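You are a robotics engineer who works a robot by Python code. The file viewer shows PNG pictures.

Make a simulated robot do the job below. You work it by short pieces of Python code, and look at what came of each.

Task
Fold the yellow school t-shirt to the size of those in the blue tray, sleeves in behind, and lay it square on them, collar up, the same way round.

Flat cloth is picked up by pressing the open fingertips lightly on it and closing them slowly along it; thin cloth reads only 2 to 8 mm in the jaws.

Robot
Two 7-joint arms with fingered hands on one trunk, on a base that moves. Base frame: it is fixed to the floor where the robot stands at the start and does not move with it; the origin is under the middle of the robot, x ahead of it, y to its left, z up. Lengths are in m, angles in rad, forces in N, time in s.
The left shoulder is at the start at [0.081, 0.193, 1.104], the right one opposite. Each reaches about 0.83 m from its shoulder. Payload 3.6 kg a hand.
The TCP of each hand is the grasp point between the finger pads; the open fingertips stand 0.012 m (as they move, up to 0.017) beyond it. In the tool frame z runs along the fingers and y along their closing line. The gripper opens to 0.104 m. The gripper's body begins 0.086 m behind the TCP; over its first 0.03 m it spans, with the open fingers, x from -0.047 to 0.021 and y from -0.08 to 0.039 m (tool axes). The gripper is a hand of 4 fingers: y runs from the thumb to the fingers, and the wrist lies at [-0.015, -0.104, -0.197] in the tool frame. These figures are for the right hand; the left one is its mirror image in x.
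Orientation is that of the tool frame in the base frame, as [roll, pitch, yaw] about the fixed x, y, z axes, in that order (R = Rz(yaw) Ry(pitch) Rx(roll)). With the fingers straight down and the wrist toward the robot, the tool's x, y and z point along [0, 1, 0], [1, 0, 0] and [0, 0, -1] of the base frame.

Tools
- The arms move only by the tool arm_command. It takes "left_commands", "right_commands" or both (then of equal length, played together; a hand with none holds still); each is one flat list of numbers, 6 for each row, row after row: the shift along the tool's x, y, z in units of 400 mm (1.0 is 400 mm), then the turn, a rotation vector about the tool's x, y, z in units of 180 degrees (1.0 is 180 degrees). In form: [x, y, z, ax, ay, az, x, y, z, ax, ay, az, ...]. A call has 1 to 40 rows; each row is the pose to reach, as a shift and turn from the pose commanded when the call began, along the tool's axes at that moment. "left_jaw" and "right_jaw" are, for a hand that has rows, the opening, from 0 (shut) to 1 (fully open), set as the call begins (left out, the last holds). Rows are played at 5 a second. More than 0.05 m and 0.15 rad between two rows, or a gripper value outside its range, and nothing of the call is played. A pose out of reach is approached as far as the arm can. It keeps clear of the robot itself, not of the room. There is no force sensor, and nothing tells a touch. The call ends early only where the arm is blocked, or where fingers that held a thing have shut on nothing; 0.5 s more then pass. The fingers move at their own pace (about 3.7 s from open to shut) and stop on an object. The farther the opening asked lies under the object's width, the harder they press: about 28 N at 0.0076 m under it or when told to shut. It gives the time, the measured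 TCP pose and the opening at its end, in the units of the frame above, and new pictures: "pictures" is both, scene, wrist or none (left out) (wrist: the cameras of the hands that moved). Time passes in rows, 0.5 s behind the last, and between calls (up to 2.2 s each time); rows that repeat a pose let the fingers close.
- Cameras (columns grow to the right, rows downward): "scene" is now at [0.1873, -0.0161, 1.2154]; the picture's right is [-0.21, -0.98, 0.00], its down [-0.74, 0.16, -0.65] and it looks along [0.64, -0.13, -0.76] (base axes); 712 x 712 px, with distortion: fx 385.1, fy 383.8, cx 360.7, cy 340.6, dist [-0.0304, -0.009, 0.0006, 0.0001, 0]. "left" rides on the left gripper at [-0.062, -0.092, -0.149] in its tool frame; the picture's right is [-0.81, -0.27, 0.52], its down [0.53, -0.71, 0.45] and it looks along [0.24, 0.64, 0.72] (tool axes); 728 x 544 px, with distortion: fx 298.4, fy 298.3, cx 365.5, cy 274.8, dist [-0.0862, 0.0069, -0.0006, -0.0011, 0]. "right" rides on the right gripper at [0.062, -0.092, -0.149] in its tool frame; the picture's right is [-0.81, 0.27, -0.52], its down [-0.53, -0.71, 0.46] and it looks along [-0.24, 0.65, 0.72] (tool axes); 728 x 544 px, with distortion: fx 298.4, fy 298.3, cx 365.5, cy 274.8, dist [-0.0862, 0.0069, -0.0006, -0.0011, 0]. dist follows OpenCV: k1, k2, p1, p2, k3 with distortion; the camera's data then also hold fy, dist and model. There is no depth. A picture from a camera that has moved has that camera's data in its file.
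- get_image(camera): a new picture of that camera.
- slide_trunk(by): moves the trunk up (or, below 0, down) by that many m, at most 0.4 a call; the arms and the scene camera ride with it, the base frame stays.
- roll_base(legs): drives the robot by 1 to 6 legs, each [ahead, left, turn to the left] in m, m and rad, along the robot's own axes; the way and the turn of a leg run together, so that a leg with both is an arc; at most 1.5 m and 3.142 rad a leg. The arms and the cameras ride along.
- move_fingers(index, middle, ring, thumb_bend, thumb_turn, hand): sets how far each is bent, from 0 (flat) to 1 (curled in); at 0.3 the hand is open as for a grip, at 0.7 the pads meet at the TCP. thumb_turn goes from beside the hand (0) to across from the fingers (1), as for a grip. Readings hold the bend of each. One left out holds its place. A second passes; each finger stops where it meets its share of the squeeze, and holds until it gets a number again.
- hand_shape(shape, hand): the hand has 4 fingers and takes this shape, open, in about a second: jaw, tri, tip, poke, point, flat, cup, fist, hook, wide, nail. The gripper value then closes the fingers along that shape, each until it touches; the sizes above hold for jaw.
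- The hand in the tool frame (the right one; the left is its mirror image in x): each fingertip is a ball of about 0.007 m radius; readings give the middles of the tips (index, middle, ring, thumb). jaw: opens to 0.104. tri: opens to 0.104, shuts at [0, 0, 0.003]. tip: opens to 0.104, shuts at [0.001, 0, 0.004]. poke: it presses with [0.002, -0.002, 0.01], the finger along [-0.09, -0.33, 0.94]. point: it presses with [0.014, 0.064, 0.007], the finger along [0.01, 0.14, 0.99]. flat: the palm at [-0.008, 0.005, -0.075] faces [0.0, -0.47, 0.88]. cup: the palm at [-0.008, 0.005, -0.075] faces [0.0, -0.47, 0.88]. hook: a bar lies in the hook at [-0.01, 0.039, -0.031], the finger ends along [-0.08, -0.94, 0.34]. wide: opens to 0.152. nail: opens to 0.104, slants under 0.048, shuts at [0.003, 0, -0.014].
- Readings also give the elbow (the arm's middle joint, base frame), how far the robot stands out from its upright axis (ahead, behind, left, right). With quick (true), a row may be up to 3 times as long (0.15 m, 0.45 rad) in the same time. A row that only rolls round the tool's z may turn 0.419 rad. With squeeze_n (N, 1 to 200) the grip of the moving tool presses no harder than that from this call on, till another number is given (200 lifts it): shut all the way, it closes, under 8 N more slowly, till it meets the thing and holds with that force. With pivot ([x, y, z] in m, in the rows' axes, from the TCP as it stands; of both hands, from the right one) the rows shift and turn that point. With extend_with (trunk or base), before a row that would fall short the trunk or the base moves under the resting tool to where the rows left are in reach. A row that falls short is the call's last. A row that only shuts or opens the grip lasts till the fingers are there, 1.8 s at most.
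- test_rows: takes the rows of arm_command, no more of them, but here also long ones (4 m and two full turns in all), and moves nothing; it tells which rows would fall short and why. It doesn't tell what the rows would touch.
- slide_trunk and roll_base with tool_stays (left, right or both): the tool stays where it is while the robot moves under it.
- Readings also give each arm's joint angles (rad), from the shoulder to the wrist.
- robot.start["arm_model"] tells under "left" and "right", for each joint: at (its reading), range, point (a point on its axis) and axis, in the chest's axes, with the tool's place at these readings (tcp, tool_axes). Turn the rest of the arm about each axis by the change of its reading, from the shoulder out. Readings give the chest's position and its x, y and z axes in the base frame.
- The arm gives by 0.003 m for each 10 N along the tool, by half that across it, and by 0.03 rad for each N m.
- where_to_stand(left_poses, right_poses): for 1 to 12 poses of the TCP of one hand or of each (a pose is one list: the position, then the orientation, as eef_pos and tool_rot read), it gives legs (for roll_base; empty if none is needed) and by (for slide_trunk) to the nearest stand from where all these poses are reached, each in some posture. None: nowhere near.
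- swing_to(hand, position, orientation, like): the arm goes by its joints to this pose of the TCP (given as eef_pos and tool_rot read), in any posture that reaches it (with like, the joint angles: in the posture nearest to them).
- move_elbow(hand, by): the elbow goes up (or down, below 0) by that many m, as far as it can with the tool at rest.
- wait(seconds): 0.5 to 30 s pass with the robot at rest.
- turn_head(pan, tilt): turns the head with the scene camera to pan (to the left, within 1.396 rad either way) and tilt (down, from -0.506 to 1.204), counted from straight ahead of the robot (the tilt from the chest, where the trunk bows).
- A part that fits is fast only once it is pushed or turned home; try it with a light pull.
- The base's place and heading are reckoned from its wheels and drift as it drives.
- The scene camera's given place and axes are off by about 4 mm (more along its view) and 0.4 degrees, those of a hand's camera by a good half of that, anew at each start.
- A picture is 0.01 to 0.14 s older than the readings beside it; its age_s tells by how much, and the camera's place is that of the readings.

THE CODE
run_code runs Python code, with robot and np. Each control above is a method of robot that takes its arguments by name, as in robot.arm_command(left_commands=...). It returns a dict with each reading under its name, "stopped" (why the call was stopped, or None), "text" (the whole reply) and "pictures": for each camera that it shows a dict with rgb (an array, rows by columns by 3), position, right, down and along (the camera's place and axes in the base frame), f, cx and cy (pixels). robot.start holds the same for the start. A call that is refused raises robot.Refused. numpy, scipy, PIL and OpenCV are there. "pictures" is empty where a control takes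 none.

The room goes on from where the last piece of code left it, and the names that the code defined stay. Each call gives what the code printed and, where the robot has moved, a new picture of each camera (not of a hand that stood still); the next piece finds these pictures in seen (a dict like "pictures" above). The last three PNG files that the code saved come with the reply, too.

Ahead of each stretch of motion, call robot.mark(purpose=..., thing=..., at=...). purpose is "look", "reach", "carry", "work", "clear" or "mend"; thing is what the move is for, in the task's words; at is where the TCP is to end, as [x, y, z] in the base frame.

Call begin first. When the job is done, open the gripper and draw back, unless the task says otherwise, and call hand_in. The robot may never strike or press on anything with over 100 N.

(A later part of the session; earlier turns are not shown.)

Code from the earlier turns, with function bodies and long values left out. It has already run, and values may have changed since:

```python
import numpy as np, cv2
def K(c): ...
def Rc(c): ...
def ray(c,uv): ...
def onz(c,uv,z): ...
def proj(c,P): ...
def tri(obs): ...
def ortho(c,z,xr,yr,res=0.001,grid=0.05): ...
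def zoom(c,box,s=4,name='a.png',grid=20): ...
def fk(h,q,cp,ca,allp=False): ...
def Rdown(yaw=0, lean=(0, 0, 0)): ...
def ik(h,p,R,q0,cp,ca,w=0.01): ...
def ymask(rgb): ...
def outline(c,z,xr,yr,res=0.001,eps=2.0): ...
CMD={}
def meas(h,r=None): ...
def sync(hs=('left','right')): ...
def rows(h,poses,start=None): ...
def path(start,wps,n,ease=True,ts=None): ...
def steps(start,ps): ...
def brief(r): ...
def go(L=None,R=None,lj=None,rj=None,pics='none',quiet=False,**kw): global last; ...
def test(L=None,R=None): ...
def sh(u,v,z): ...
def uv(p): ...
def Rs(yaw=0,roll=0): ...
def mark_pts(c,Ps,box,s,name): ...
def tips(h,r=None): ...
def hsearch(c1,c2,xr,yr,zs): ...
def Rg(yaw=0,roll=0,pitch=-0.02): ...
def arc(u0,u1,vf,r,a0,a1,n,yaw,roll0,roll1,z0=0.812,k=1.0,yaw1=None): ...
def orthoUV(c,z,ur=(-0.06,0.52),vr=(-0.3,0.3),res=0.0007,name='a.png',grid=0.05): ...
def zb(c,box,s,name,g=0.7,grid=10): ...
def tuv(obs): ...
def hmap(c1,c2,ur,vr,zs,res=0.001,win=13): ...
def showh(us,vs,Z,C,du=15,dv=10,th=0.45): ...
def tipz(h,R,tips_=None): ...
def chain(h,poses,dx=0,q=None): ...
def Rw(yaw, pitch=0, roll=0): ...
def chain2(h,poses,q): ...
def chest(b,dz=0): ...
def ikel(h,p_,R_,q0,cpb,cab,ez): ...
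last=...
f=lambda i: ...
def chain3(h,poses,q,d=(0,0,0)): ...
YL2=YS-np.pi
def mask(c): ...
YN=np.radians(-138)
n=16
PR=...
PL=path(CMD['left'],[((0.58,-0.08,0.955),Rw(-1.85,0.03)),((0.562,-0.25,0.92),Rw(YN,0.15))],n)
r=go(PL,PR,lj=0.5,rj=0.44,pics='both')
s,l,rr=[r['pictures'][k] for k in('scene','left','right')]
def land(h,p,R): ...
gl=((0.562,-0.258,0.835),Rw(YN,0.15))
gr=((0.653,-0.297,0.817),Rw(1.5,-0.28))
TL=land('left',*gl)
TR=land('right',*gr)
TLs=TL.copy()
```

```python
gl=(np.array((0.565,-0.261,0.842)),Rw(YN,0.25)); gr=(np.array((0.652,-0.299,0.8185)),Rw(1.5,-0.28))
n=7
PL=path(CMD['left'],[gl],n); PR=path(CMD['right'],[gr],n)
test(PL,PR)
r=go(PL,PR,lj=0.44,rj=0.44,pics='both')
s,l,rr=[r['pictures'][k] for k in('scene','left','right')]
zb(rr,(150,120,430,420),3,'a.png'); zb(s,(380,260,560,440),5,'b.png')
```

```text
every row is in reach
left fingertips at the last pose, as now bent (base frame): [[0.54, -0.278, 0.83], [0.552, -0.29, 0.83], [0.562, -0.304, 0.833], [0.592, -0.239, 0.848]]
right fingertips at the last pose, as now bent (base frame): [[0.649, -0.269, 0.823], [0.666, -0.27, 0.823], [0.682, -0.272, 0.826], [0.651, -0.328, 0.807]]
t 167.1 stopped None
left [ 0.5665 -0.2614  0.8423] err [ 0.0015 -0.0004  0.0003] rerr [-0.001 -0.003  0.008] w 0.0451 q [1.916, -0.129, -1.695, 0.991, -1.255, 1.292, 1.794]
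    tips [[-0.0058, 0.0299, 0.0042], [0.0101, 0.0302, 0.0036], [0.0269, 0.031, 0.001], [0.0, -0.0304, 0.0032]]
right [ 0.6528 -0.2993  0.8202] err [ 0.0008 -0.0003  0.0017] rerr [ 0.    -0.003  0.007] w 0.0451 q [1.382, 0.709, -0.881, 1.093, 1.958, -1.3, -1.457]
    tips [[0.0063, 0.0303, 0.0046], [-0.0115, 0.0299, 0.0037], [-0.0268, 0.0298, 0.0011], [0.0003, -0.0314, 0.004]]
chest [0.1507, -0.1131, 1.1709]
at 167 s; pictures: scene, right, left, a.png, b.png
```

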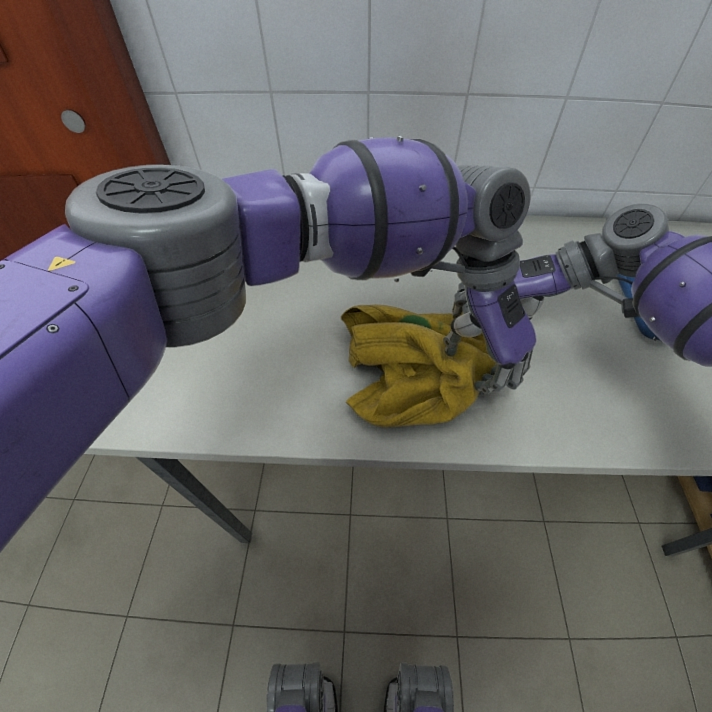

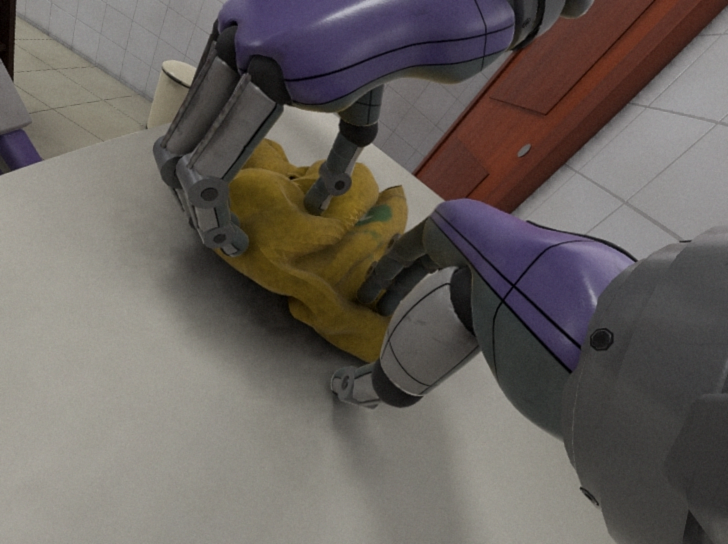

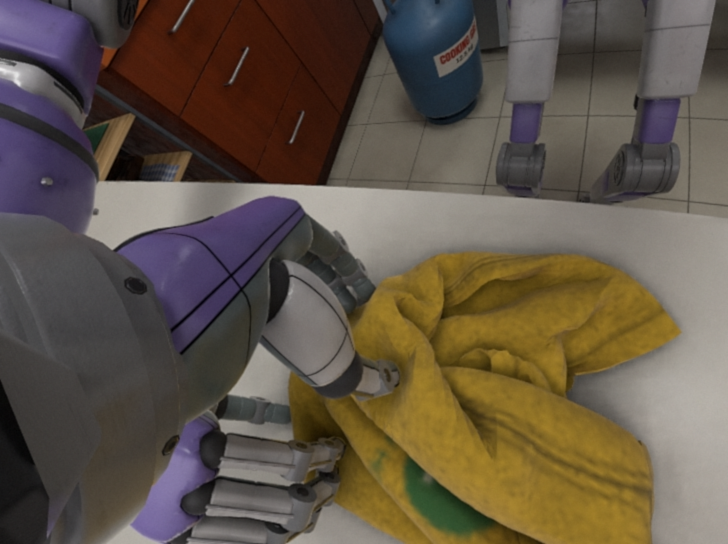

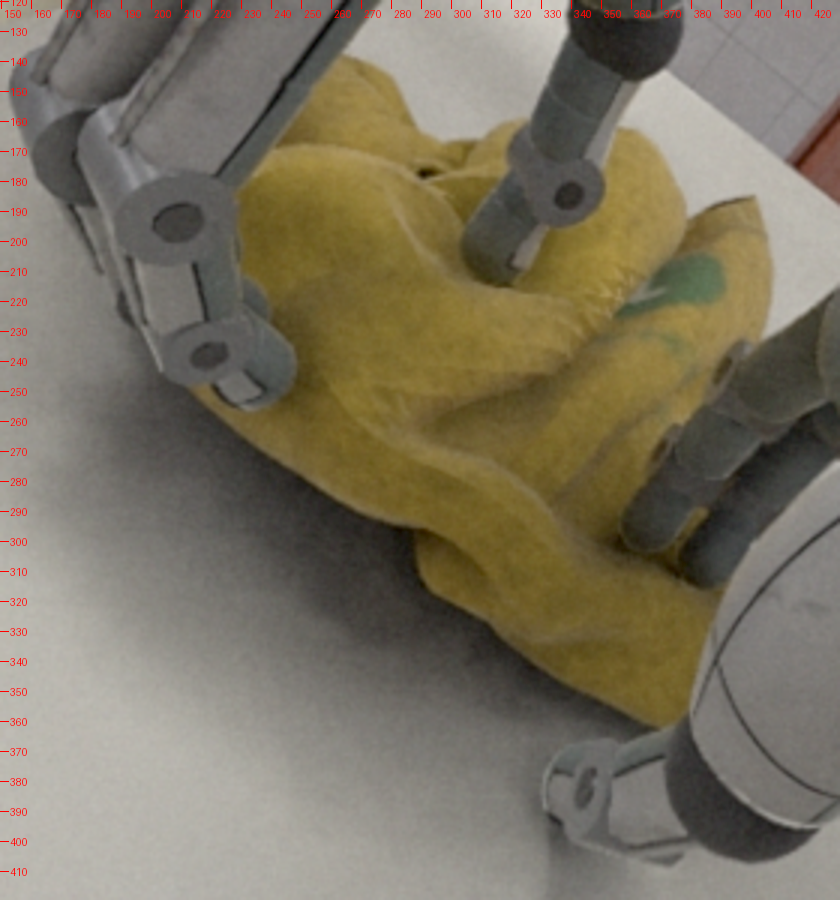

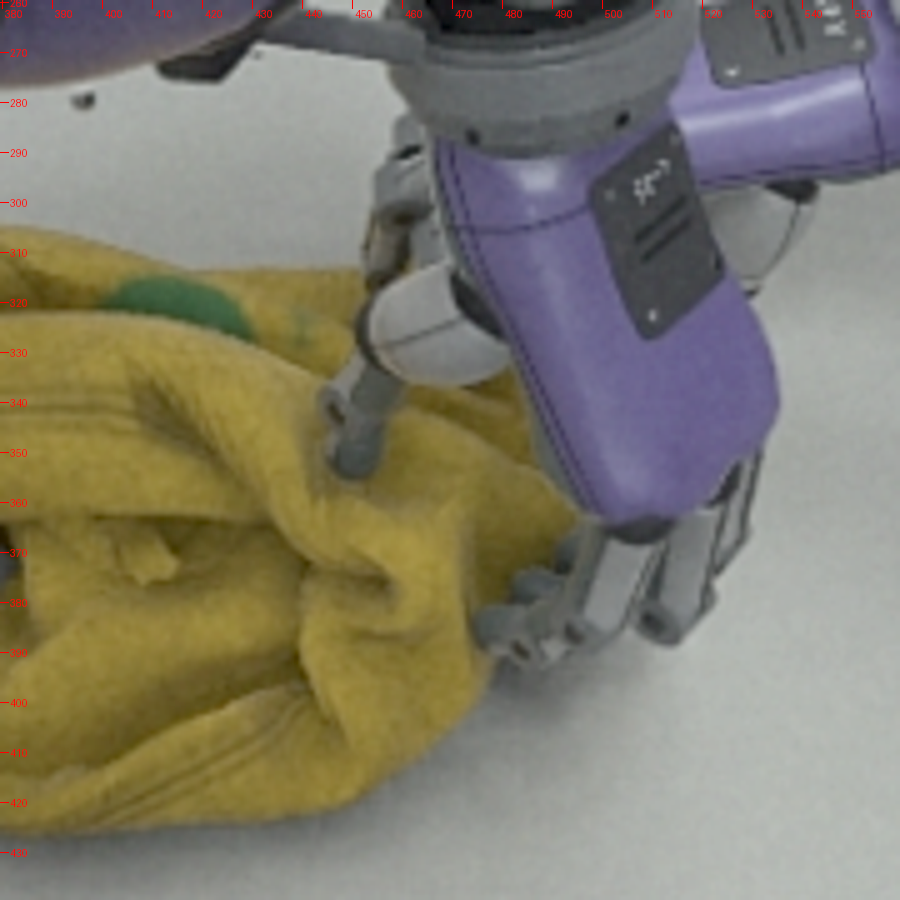

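```python
n=9
yl=gl[1][:,1]; yl=np.array([yl[0],yl[1],0])
PL=path(CMD['left'],[(gl[0]-0.004*yl+np.array([0,0,-0.004]),gl[1])],n,ease=False); PR=path(CMD['right'],[(gr[0]+np.array([0.001,0.019,-0.002]),gr[1])],n,ease=False)
PL+= [PL[-1]]*2; PR+=[PR[-1]]*2
r=go(PL,PR,lj=0,rj=0,pics='both',squeeze_n=12)
s,l,rr=[r['pictures'][k] for k in('scene','left','right')]
zb(rr,(150,120,430,420),3,'a.png'); zb(s,(380,260,560,440),5,'b.png')
```

```text
t 169.7 stopped None
left [ 0.5697 -0.2587  0.8381] err [ 0.0018 -0.0003  0.0001] rerr [-0.003 -0.005  0.008] w 0.0 q [1.888, -0.126, -1.658, 0.977, -1.299, 1.312, 1.784]
    tips [[-0.0056, 0.0041, 0.0047], [0.0122, 0.0014, 0.0064], [0.0284, 0.0, 0.0008], [-0.0002, -0.0109, 0.0041]]
right [ 0.653  -0.2797  0.8186] err [0.     0.0003 0.0021] rerr [ 0.004 -0.003  0.007] w 0.0 q [1.375, 0.686, -0.887, 1.124, 1.939, -1.269, -1.422]
    tips [[0.0059, 0.0031, 0.0038], [-0.0107, 0.0041, 0.0052], [-0.0279, -0.0002, 0.0], [-0.0006, -0.0152, 0.0036]]
chest [0.1506, -0.113, 1.1706]
at 170 s; pictures: scene, right, left, a.png, b.png
```

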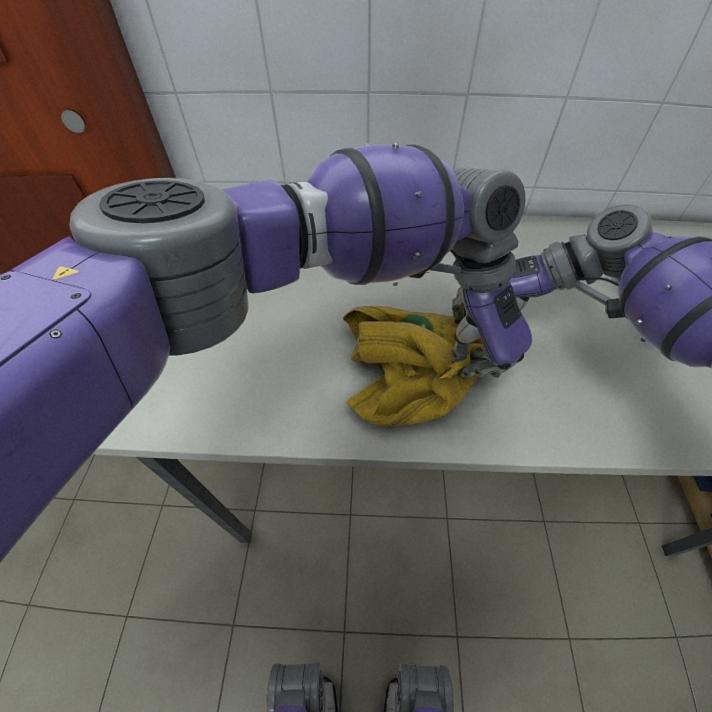

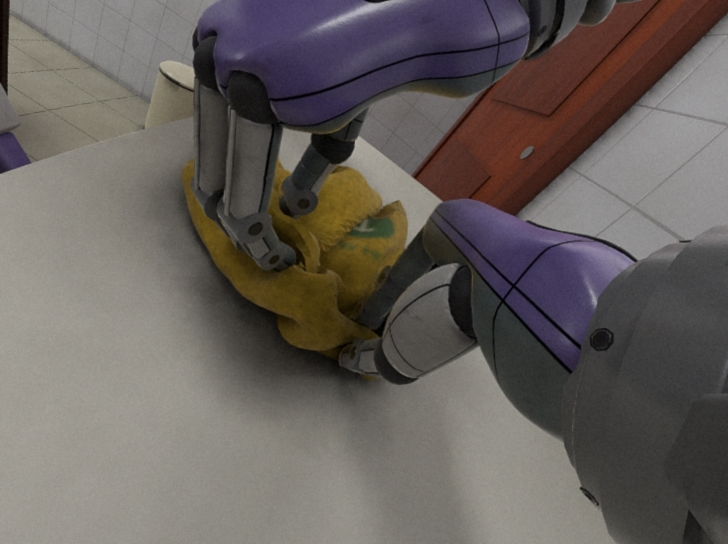

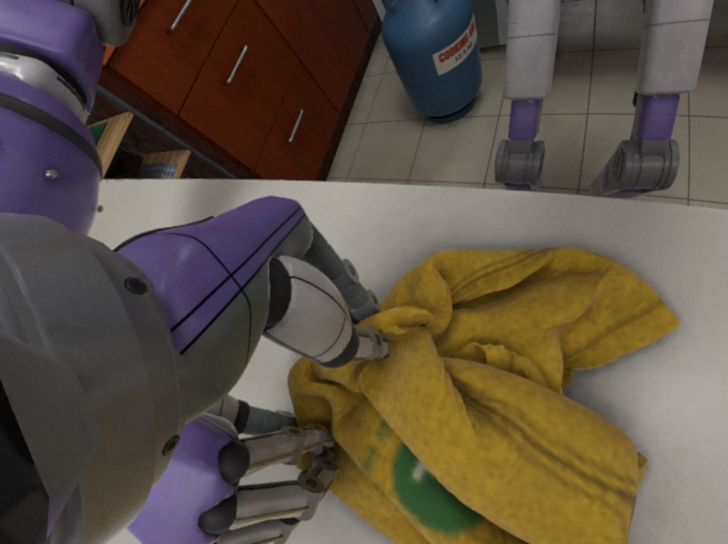

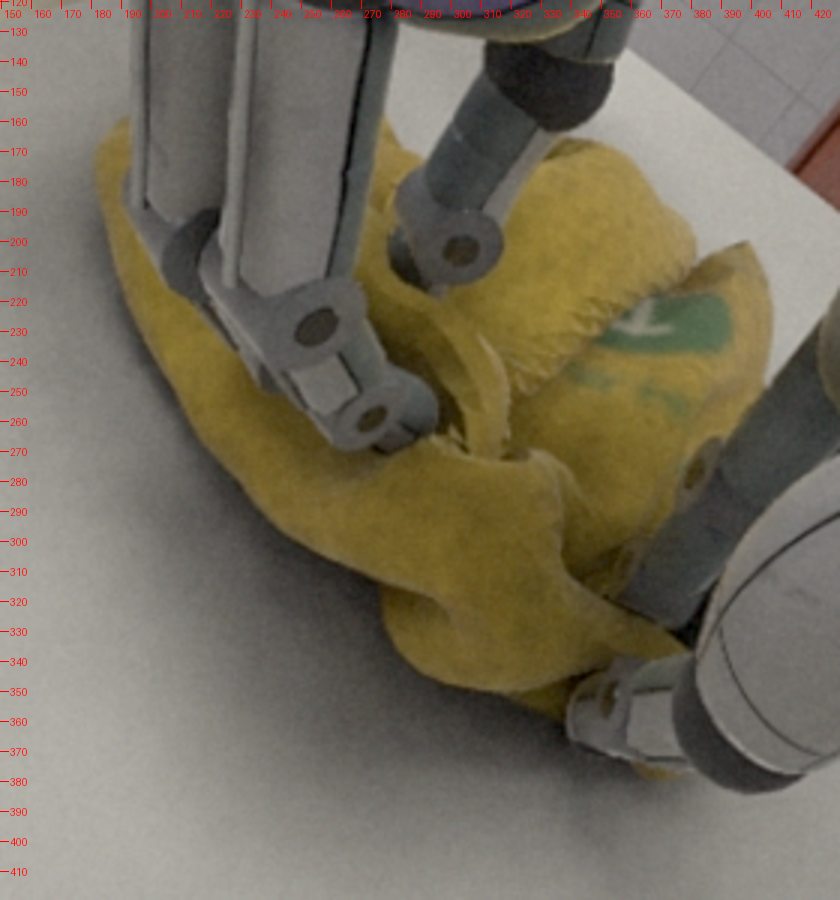

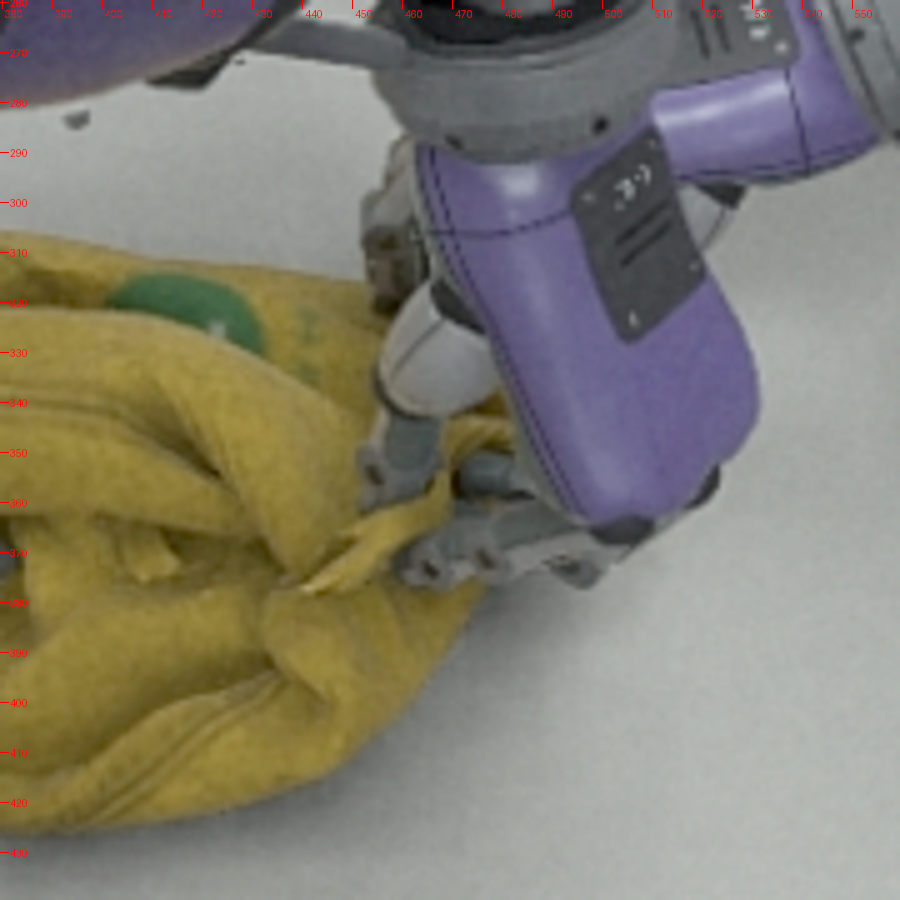

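```python
def pair(c,sep,yaw=1.5):
    c=np.array(c,float); e=np.array([np.sin(yaw),-np.cos(yaw),0]); return c-e*sep/2,c+e*sep/2
a1,b1=pair((0.605,-0.255,0.885),0.10); a2,b2=pair((0.605,-0.19,0.98),0.106); a3,b3=pair((0.605,-0.12,1.06),0.108)
n=16; ts=[0,0.35,0.68,1]
PL=path(CMD['left'],[(a1,Rw(-1.9,0.15)),(a2,Rw(YL2,0.05)),(a3,Rw(YL2,0))],n,ts=ts)
PR=path(CMD['right'],[(b1,Rw(1.5,-0.2)),(b2,Rw(1.5,-0.05)),(b3,Rw(1.5,0))],n,ts=ts)
print(steps(CMD['left'],PL),steps(CMD['right'],PR)); test(PL,PR)
```

```text
(np.float64(0.033), 0.112) (np.float64(0.031), 0.037)
every row is in reach
left fingertips at the last pose, as now bent (base frame): [[0.546, -0.12, 1.055], [0.564, -0.119, 1.055], [0.58, -0.118, 1.059], [0.553, -0.105, 1.056]]
right fingertips at the last pose, as now bent (base frame): [[0.653, -0.12, 1.055], [0.671, -0.12, 1.054], [0.687, -0.125, 1.059], [0.657, -0.138, 1.056]]
at 170 s; pictures: scene
```

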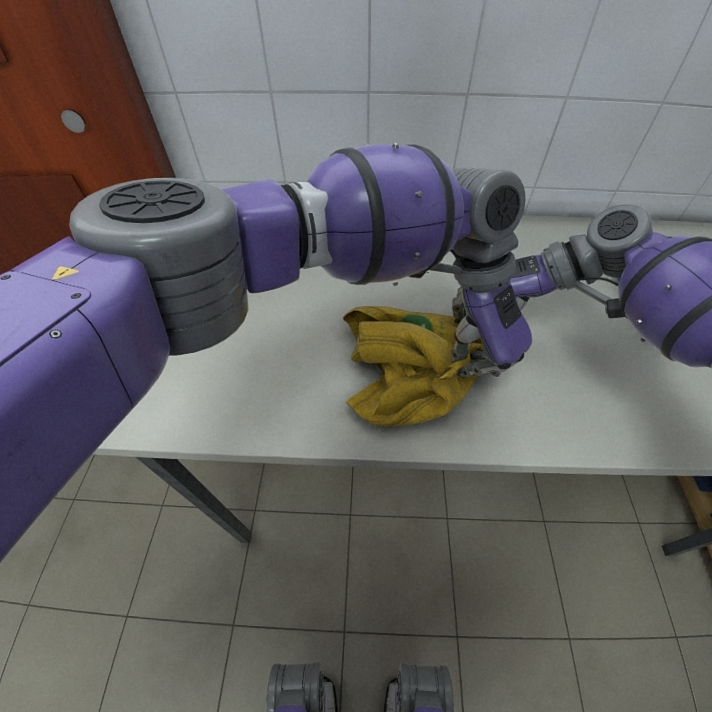

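```python
robot.mark(purpose='mend',thing='yellow t-shirt',at=[0.605,-0.12,1.06])
r=go(PL,PR,pics='both')
s,l,rr=[r['pictures'][k] for k in('scene','left','right')]
```

```text
t 173.8 stopped None
left [ 0.5519 -0.1159  1.0603] err [0.0008 0.0003 0.0003] rerr [ 0.    -0.002  0.005] w 0.0 q [2.169, 0.618, -1.389, 1.772, -1.155, 1.206, 2.66]
    tips [[-0.0055, 0.004, 0.0039], [0.0119, 0.0022, 0.0047], [0.0284, 0.0, 0.0008], [-0.0002, -0.0109, 0.0041]]
right [ 0.6589 -0.1234  1.0594] err [ 0.      0.0004 -0.0006] rerr [-0.     0.002  0.004] w 0.0 q [1.965, 0.389, -1.051, 1.292, 1.719, -1.478, -0.618]
    tips [[0.0059, 0.0031, 0.0038], [-0.0107, 0.0041, 0.0052], [-0.0279, -0.0002, 0.0], [-0.0006, -0.0152, 0.0036]]
chest [0.1511, -0.1132, 1.1706]
at 174 s; pictures: scene, right, left
```

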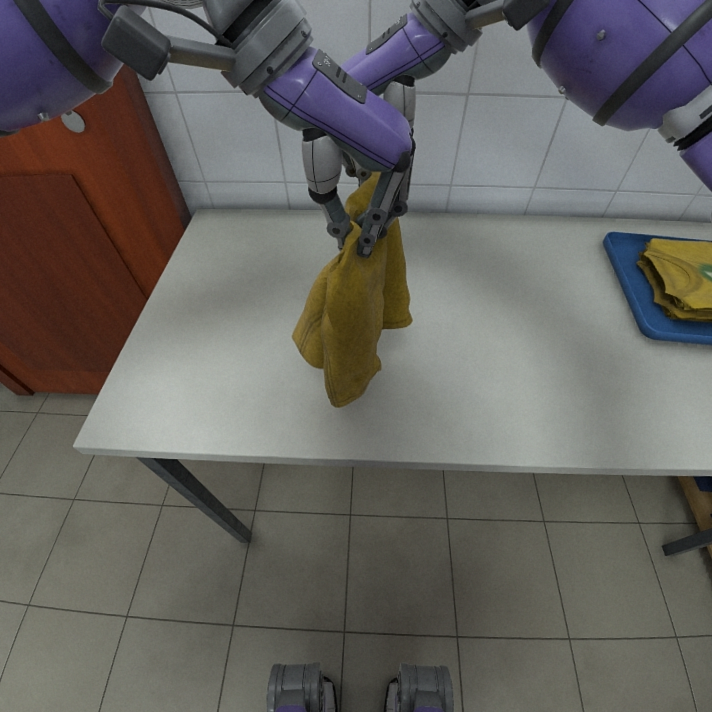

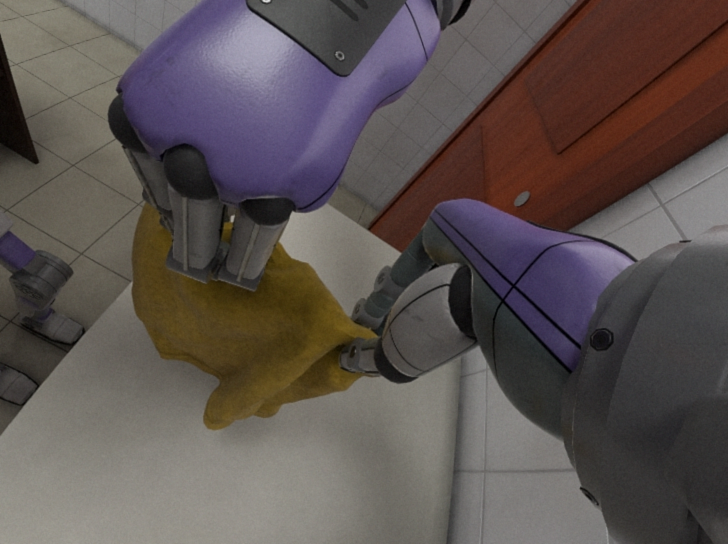

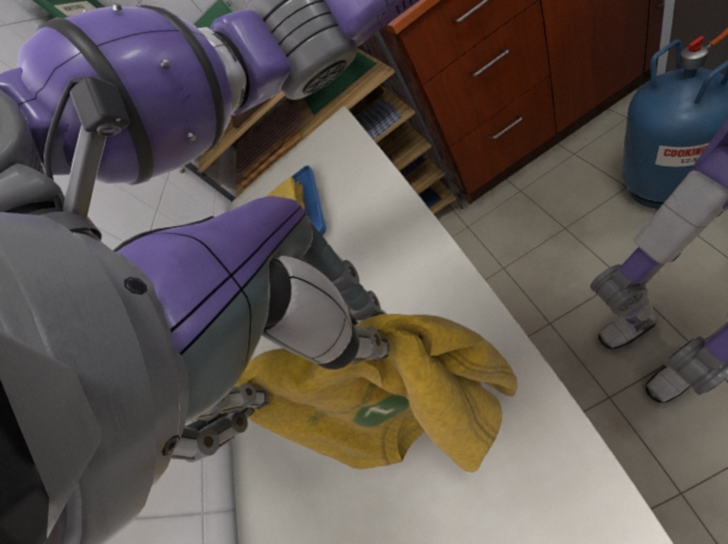

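```python
zb(s,(270,150,440,420),4,'a.png'); zb(rr,(120,190,400,440),4,'b.png'); zb(l,(220,290,540,490),3,'c.png')
```

```text
at 174 s; pictures: a.png, b.png, c.png
```

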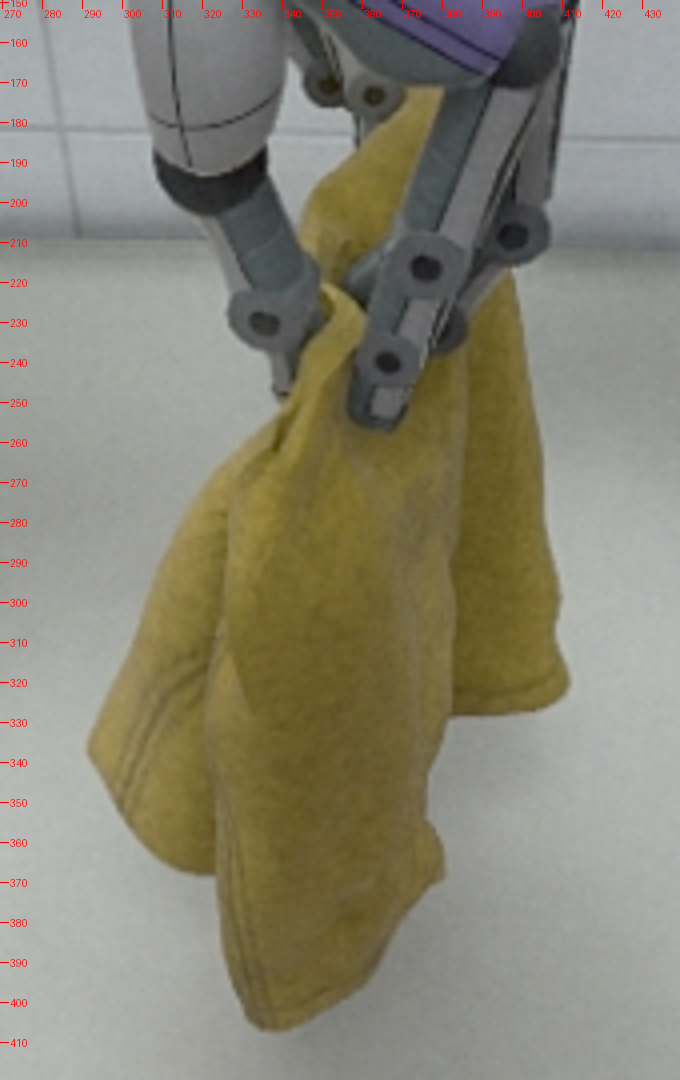

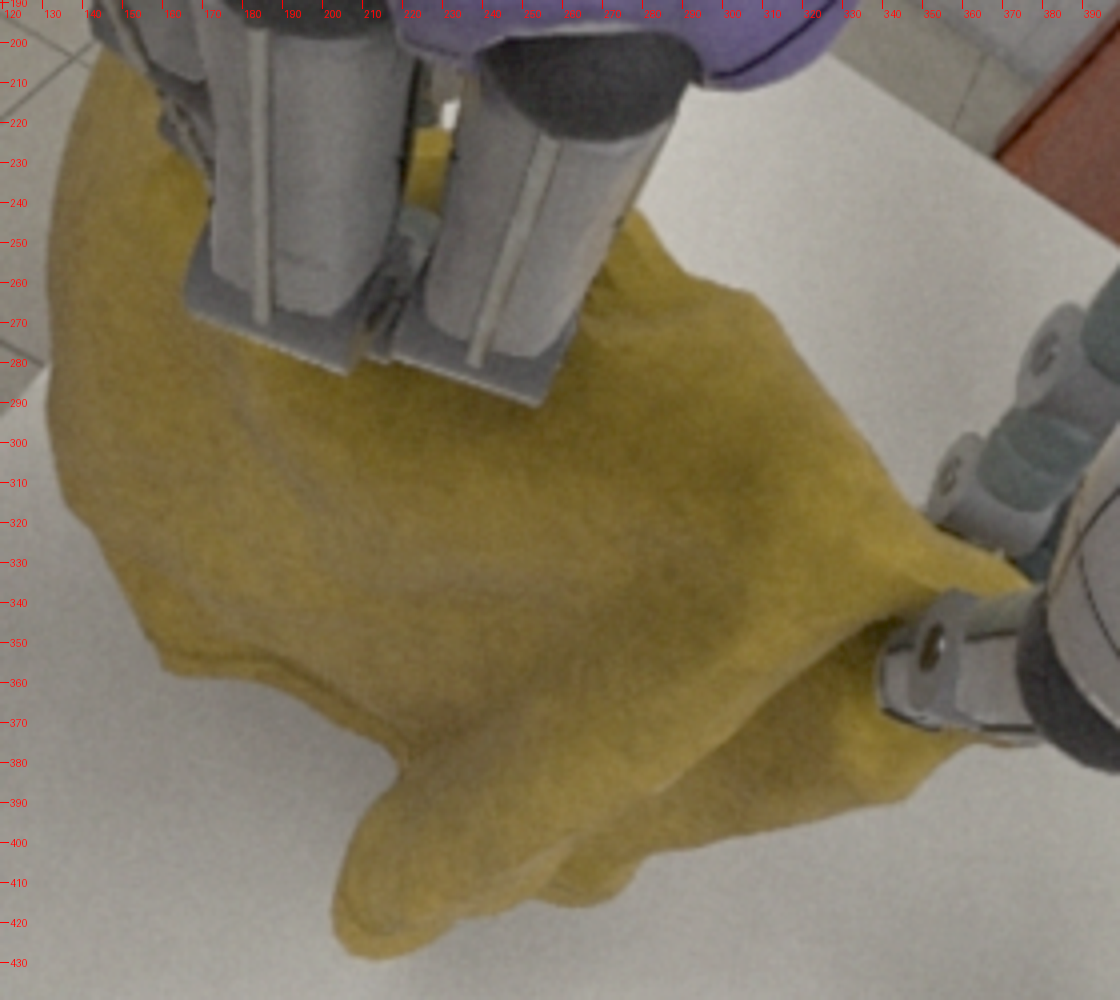

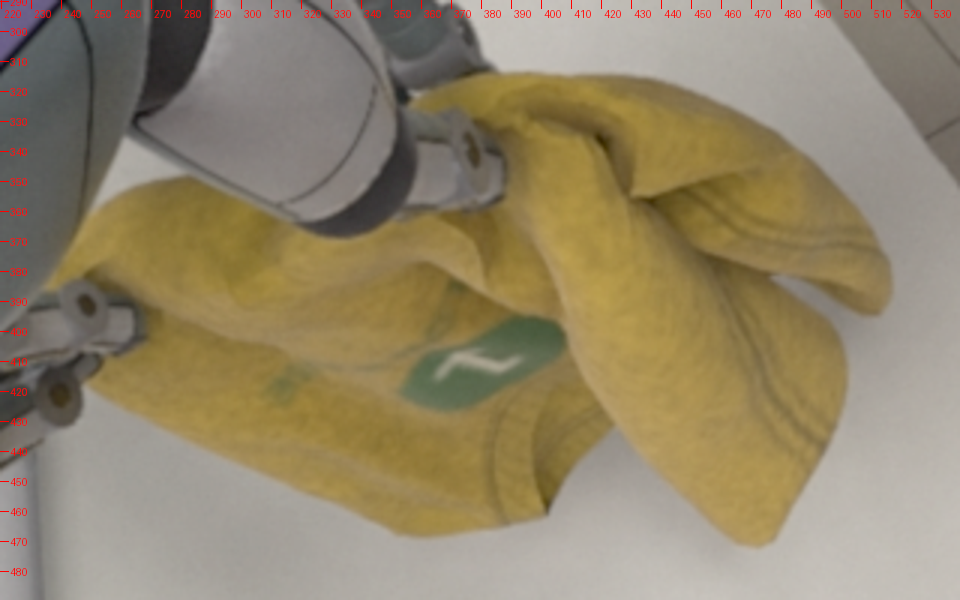

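```python
a3,b3=pair((0.605,0.03,1.06),0.120)
n=9
PL=path(CMD['left'],[(a3,Rw(YL2,0))],n); PR=path(CMD['right'],[(b3,Rw(1.5,0))],n)
test(PL,PR)
robot.mark(purpose='mend',thing='yellow t-shirt',at=[0.605,0.03,1.06])
r=go(PL,PR,pics='both')
s,l,rr=[r['pictures'][k] for k in('scene','left','right')]
zb(s,(150,130,330,420),4,'a.png'); zb(rr,(100,190,400,460),3,'b.png'); zb(l,(220,290,540,500),3,'c.png')
```

```text
every row is in reach
left fingertips at the last pose, as now bent (base frame): [[0.539, 0.031, 1.056], [0.557, 0.032, 1.055], [0.574, 0.032, 1.059], [0.546, 0.045, 1.056]]
right fingertips at the last pose, as now bent (base frame): [[0.659, 0.03, 1.055], [0.676, 0.029, 1.054], [0.693, 0.024, 1.059], [0.664, 0.011, 1.055]]
t 177.7 stopped None
left [0.5457 0.0344 1.0592] err [ 0.0005  0.0002 -0.0008] rerr [ 0.001 -0.002  0.006] w 0.0 q [2.105, 0.998, -1.306, 1.827, -1.03, 1.381, 2.375]
    tips [[-0.0055, 0.004, 0.0039], [0.0119, 0.0022, 0.0047], [0.0284, 0.0, 0.0008], [-0.0002, -0.0109, 0.0041]]
right [0.6642 0.0265 1.0594] err [-0.0006  0.0007 -0.0006] rerr [-0.001 -0.002  0.004] w 0.0 q [2.053, -0.017, -1.124, 0.941, 1.635, -1.374, -0.578]
    tips [[0.0059, 0.0031, 0.0038], [-0.0107, 0.0041, 0.0052], [-0.0279, -0.0002, 0.0], [-0.0006, -0.0152, 0.0036]]
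chest [0.1512, -0.1132, 1.1702]
at 178 s; pictures: scene, right, left, a.png, b.png, c.png
```

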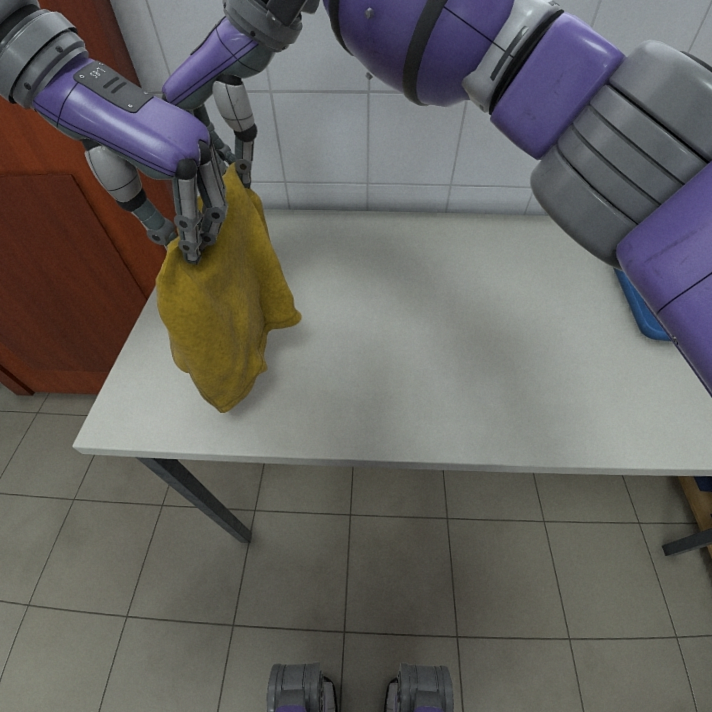

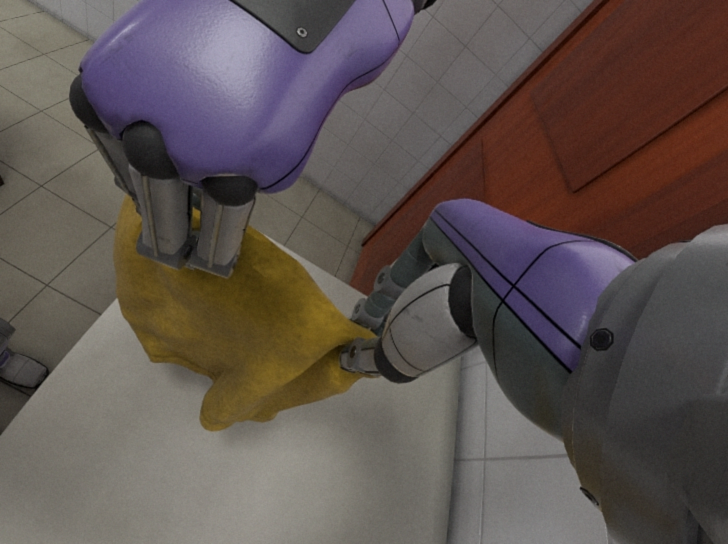

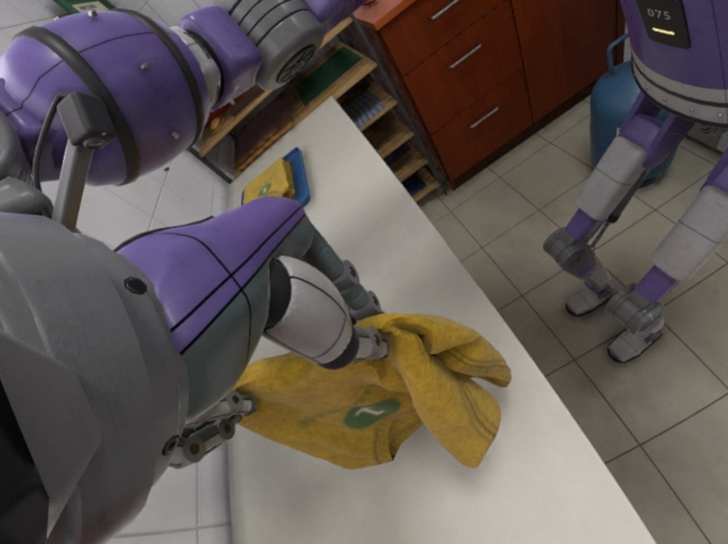

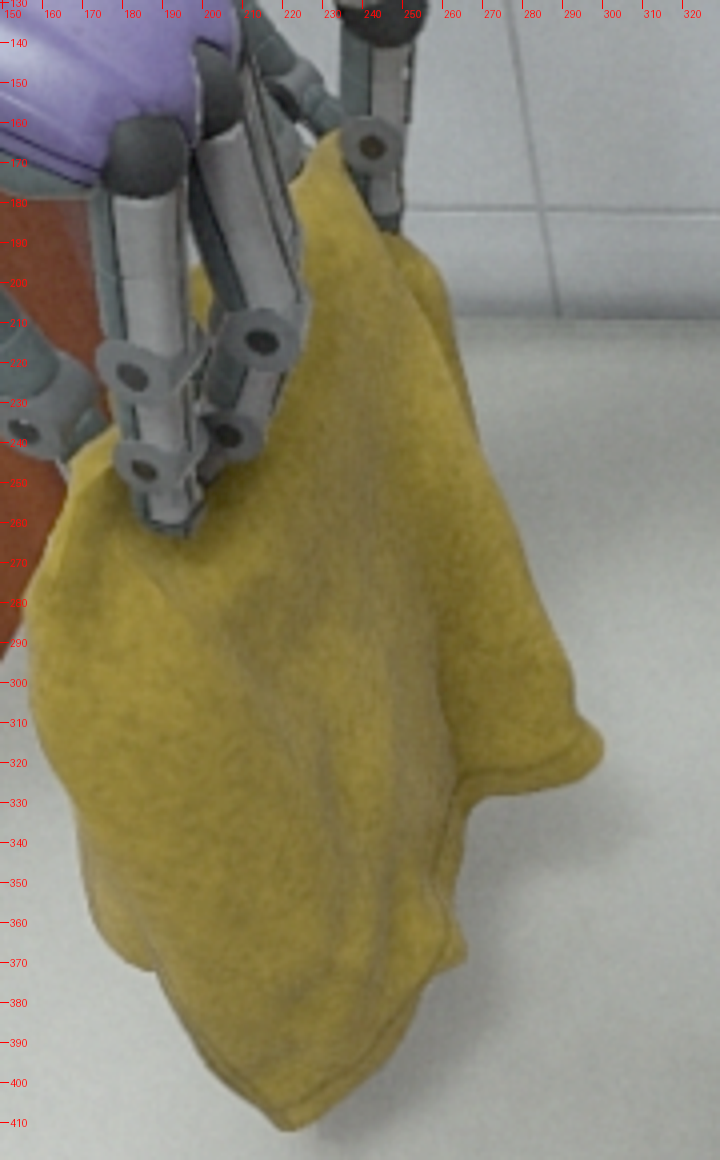

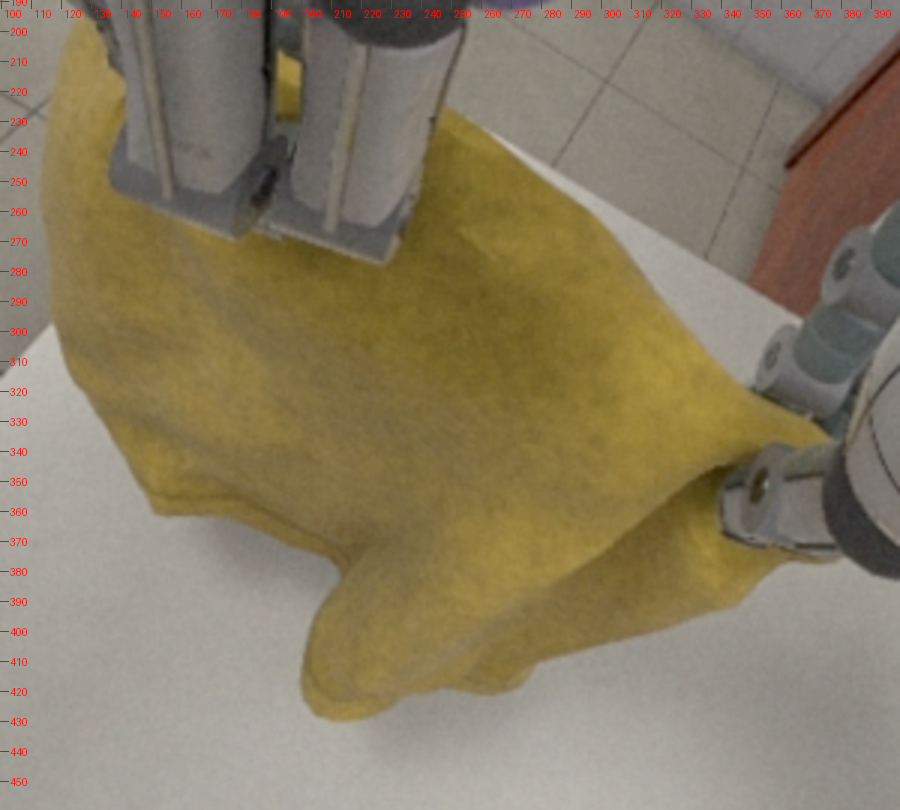

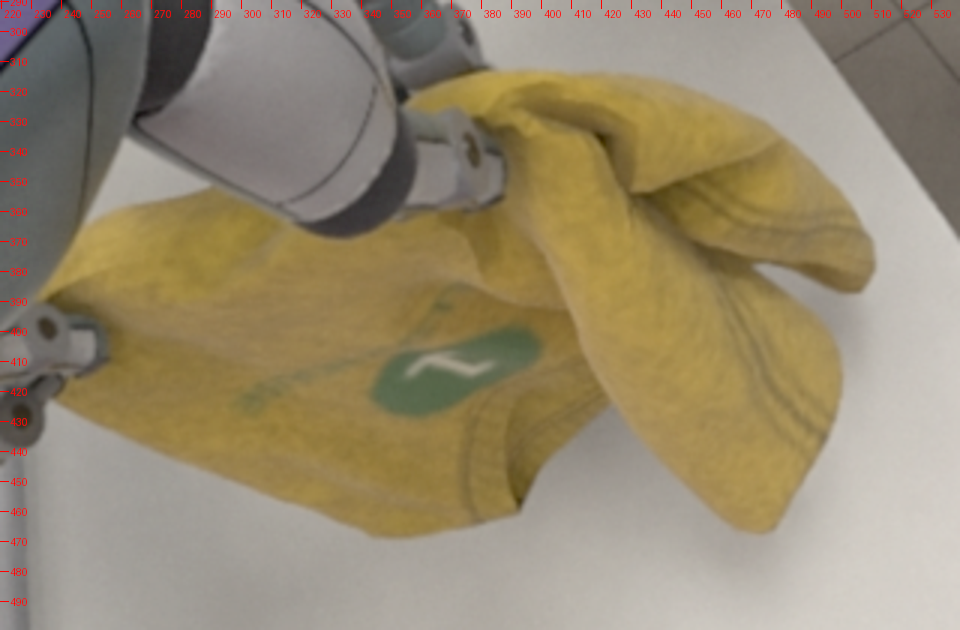

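```python
robot.mark(purpose='mend',thing='yellow t-shirt',at=[0.605,0.32,1.06])
r=robot.roll_base(legs=[[0,0.29,0]]); last=r; sync(); brief(r); print(r['robot x, y, heading'])
s=r['pictures']['scene']
cpb=np.array(last['chest position']); cab=np.array(last['chest axes'])
```

```text
t 180.9 stopped None
left [0.546  0.3145 1.0594] err [0. 0. 0.] rerr [0. 0. 0.] w 0.0 q [2.107, 0.998, -1.306, 1.827, -1.03, 1.381, 2.377]
    tips [[-0.0055, 0.004, 0.0039], [0.0119, 0.0022, 0.0047], [0.0284, 0.0, 0.0008], [-0.0002, -0.0109, 0.0041]]
right [0.6644 0.3061 1.0595] err [0. 0. 0.] rerr [0. 0. 0.] w 0.0 q [2.053, -0.017, -1.124, 0.942, 1.635, -1.374, -0.578]
    tips [[0.0059, 0.0031, 0.0038], [-0.0107, 0.0041, 0.0052], [-0.0279, -0.0002, 0.0], [-0.0006, -0.0152, 0.0036]]
chest [0.151, 0.1681, 1.1703]
[0.0982, 0.1673, -0.01]
at 181 s; pictures: scene, right, left
```

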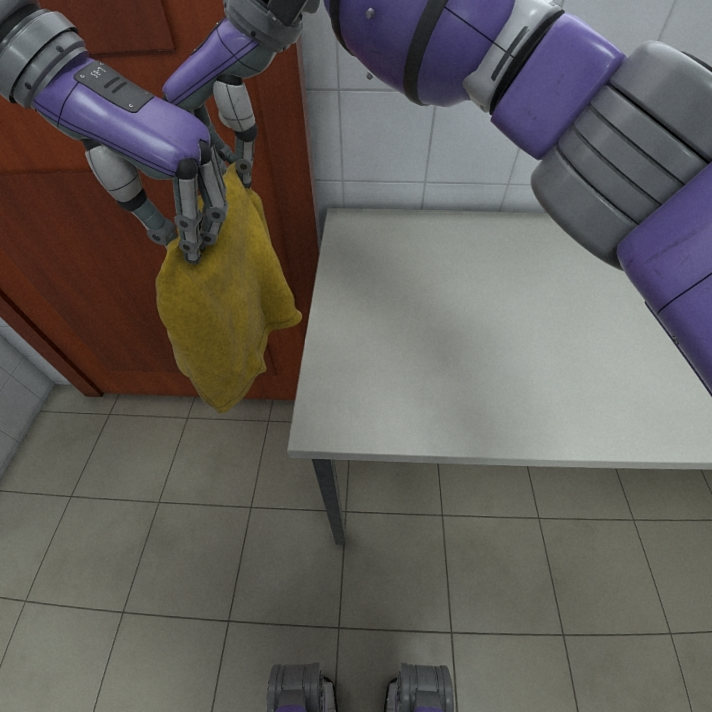

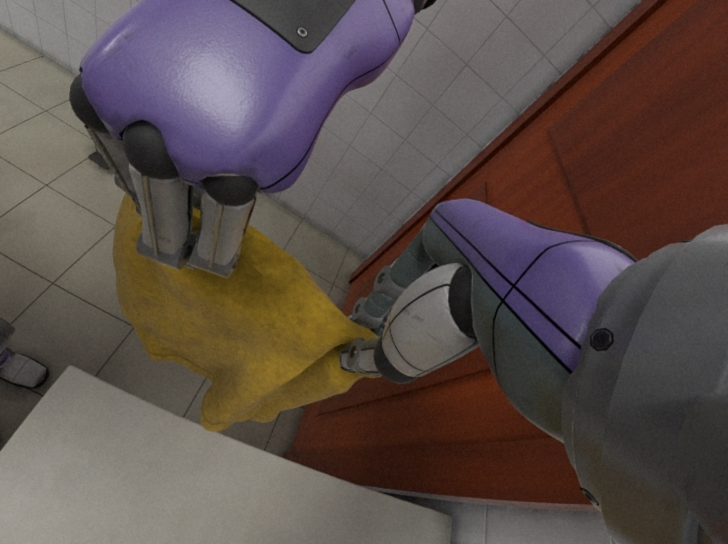

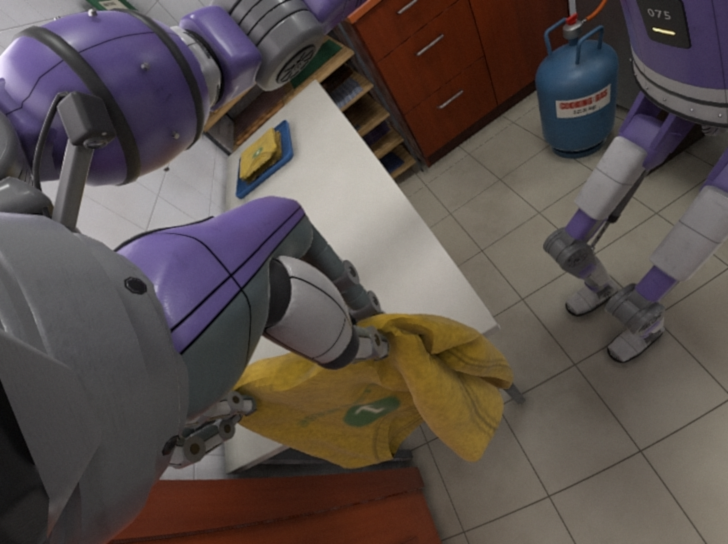

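```python
rr=seen['right']; l=seen['left']
for px in [(55,386),(0,478)]: print('wall',onz(s,px,0))
for px in [(288,450),(327,210),(305,345)]: print('edge',onz(s,px,0.799))
print('pleat',tri([(s,(300,318)),(rr,(208,428))]),'hem corner',tri([(s,(222,411)),(l,(505,386))]))
print(last['left_elbow'])
SEP=0.122
def two(wps,n,ts=None,ease=True,yaw=1.5):
    A=[];B=[]
    for c,pl,pr,*sp in wps:
        a,b=pair(c,sp[0] if sp else SEP,yaw); A.append((a,Rw(yaw-np.pi,pl))); B.append((b,Rw(yaw,pr)))
    if ts is None:
        c0=(CMD['left'][0]+CMD['right'][0])/2; C=[c0]+[np.array(w[0]) for w in wps]; d=[np.linalg.norm(C[i+1]-C[i]) for i in range(len(wps))]; ts=np.r_[0,np.cumsum(d)]/sum(d)
    PL=path(CMD['left'],A,n,ease,ts); PR=path(CMD['right'],B,n,ease,ts)
    print(steps(CMD['left'],PL),steps(CMD['right'],PR)); return PL,PR
PL,PR=two([((0.62,0.335,0.98),0.0,0.0),((0.62,0.305,0.85),0.15,-0.15),((0.62,0.265,0.826),0.35,-0.4),((0.62,0.20,0.824),0.5,-0.6),((0.62,0.08,0.824),0.5,-0.6)],30,yaw=1.54)
test(PL,PR)
chain3('left',PL[4::5],np.array(last['left_joint angles'])); chain3('right',PR[4::5],np.array(last['right_joint angles']))
```

```text
wall [1.0607 1.3675 0.    ]
wall [0.6919 1.3916 0.    ]
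edge [0.4661 0.2589 0.799 ]
edge [1.0065 0.234  0.799 ]
edge [0.6367 0.2508 0.799 ]
pleat (array([0.6203, 0.2459, 0.8805]), [0.0011, 0.0011]) hem corner (array([0.502 , 0.3366, 0.8425]), [0.0032, 0.0032])
[0.364, 0.607, 1.175]
(np.float64(0.021), 0.084) (np.float64(0.021), 0.105)
every row is in reach
left fingertips at the last pose, as now bent (base frame): [[0.552, 0.081, 0.819], [0.57, 0.083, 0.819], [0.586, 0.082, 0.823], [0.559, 0.094, 0.826]]
right fingertips at the last pose, as now bent (base frame): [[0.675, 0.084, 0.822], [0.692, 0.084, 0.822], [0.709, 0.078, 0.824], [0.68, 0.069, 0.812]]
left [0.556 0.333 1.012] err 0.000 0.00 [ 2.02  1.04 -1.34  1.82 -1.07  1.32  2.29] elbow [0.35 0.61 1.16] wrist [0.58 0.44 1.21]
left [0.559 0.333 0.933] err 0.000 0.00 [ 1.9   1.03 -1.43  1.83 -1.21  1.19  2.25] elbow [0.35 0.61 1.13] wrist [0.58 0.43 1.14]
left [0.559 0.303 0.845] err 0.000 0.00 [ 1.81  0.89 -1.55  1.8  -1.45  1.08  2.37] elbow [0.38 0.58 1.1 ] wrist [0.58 0.37 1.06]
left [0.559 0.211 0.824] err 0.000 0.00 [ 1.88  0.46 -1.68  1.68 -1.7   1.24  2.77] elbow [0.46 0.47 1.1 ] wrist [0.57 0.21 1.05]
left [0.559 0.132 0.824] err 0.000 0.00 [ 1.88  0.21 -1.68  1.5  -1.71  1.27  2.85] elbow [0.48 0.4  1.1 ] wrist [0.57 0.13 1.05]
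left [0.559 0.082 0.824] err 0.000 0.00 [ 1.87  0.06 -1.67  1.35 -1.7   1.28  2.85] elbow [0.48 0.35 1.1 ] wrist [0.57 0.08 1.05]
right [0.677 0.328 1.012] err 0.000 0.00 [ 2.   -0.12 -1.15  0.77  1.62 -1.32 -0.71] elbow [0.47 0.04 1.15] wrist [0.69 0.22 1.21]
right [0.681 0.329 0.933] err 0.000 0.00 [ 1.85 -0.1  -1.17  0.77  1.6  -1.19 -0.82] elbow [0.47 0.03 1.1 ] wrist [0.69 0.21 1.13]
right [0.681 0.3   0.845] err 0.000 0.00 [ 1.63  0.02 -1.11  0.82  1.64 -1.05 -1.04] elbow [ 0.46 -0.01  1.04] wrist [0.69 0.16 1.02]
right [0.681 0.207 0.824] err 0.000 0.00 [ 1.38  0.22 -0.8   0.84  1.94 -1.16 -1.51] elbow [ 0.42 -0.08  0.98] wrist [0.69 0.01 0.93]
right [0.681 0.128 0.824] err 0.000 0.00 [ 1.37  0.34 -0.74  0.81  2.01 -1.29 -1.6 ] elbow [ 0.41 -0.11  0.98] wrist [ 0.69 -0.07  0.93]
right [0.681 0.078 0.824] err 0.000 0.00 [ 1.38  0.4  -0.71  0.74  2.04 -1.39 -1.66] elbow [ 0.41 -0.13  0.99] wrist [ 0.69 -0.12  0.93]
at 183 s; pictures: scene
```

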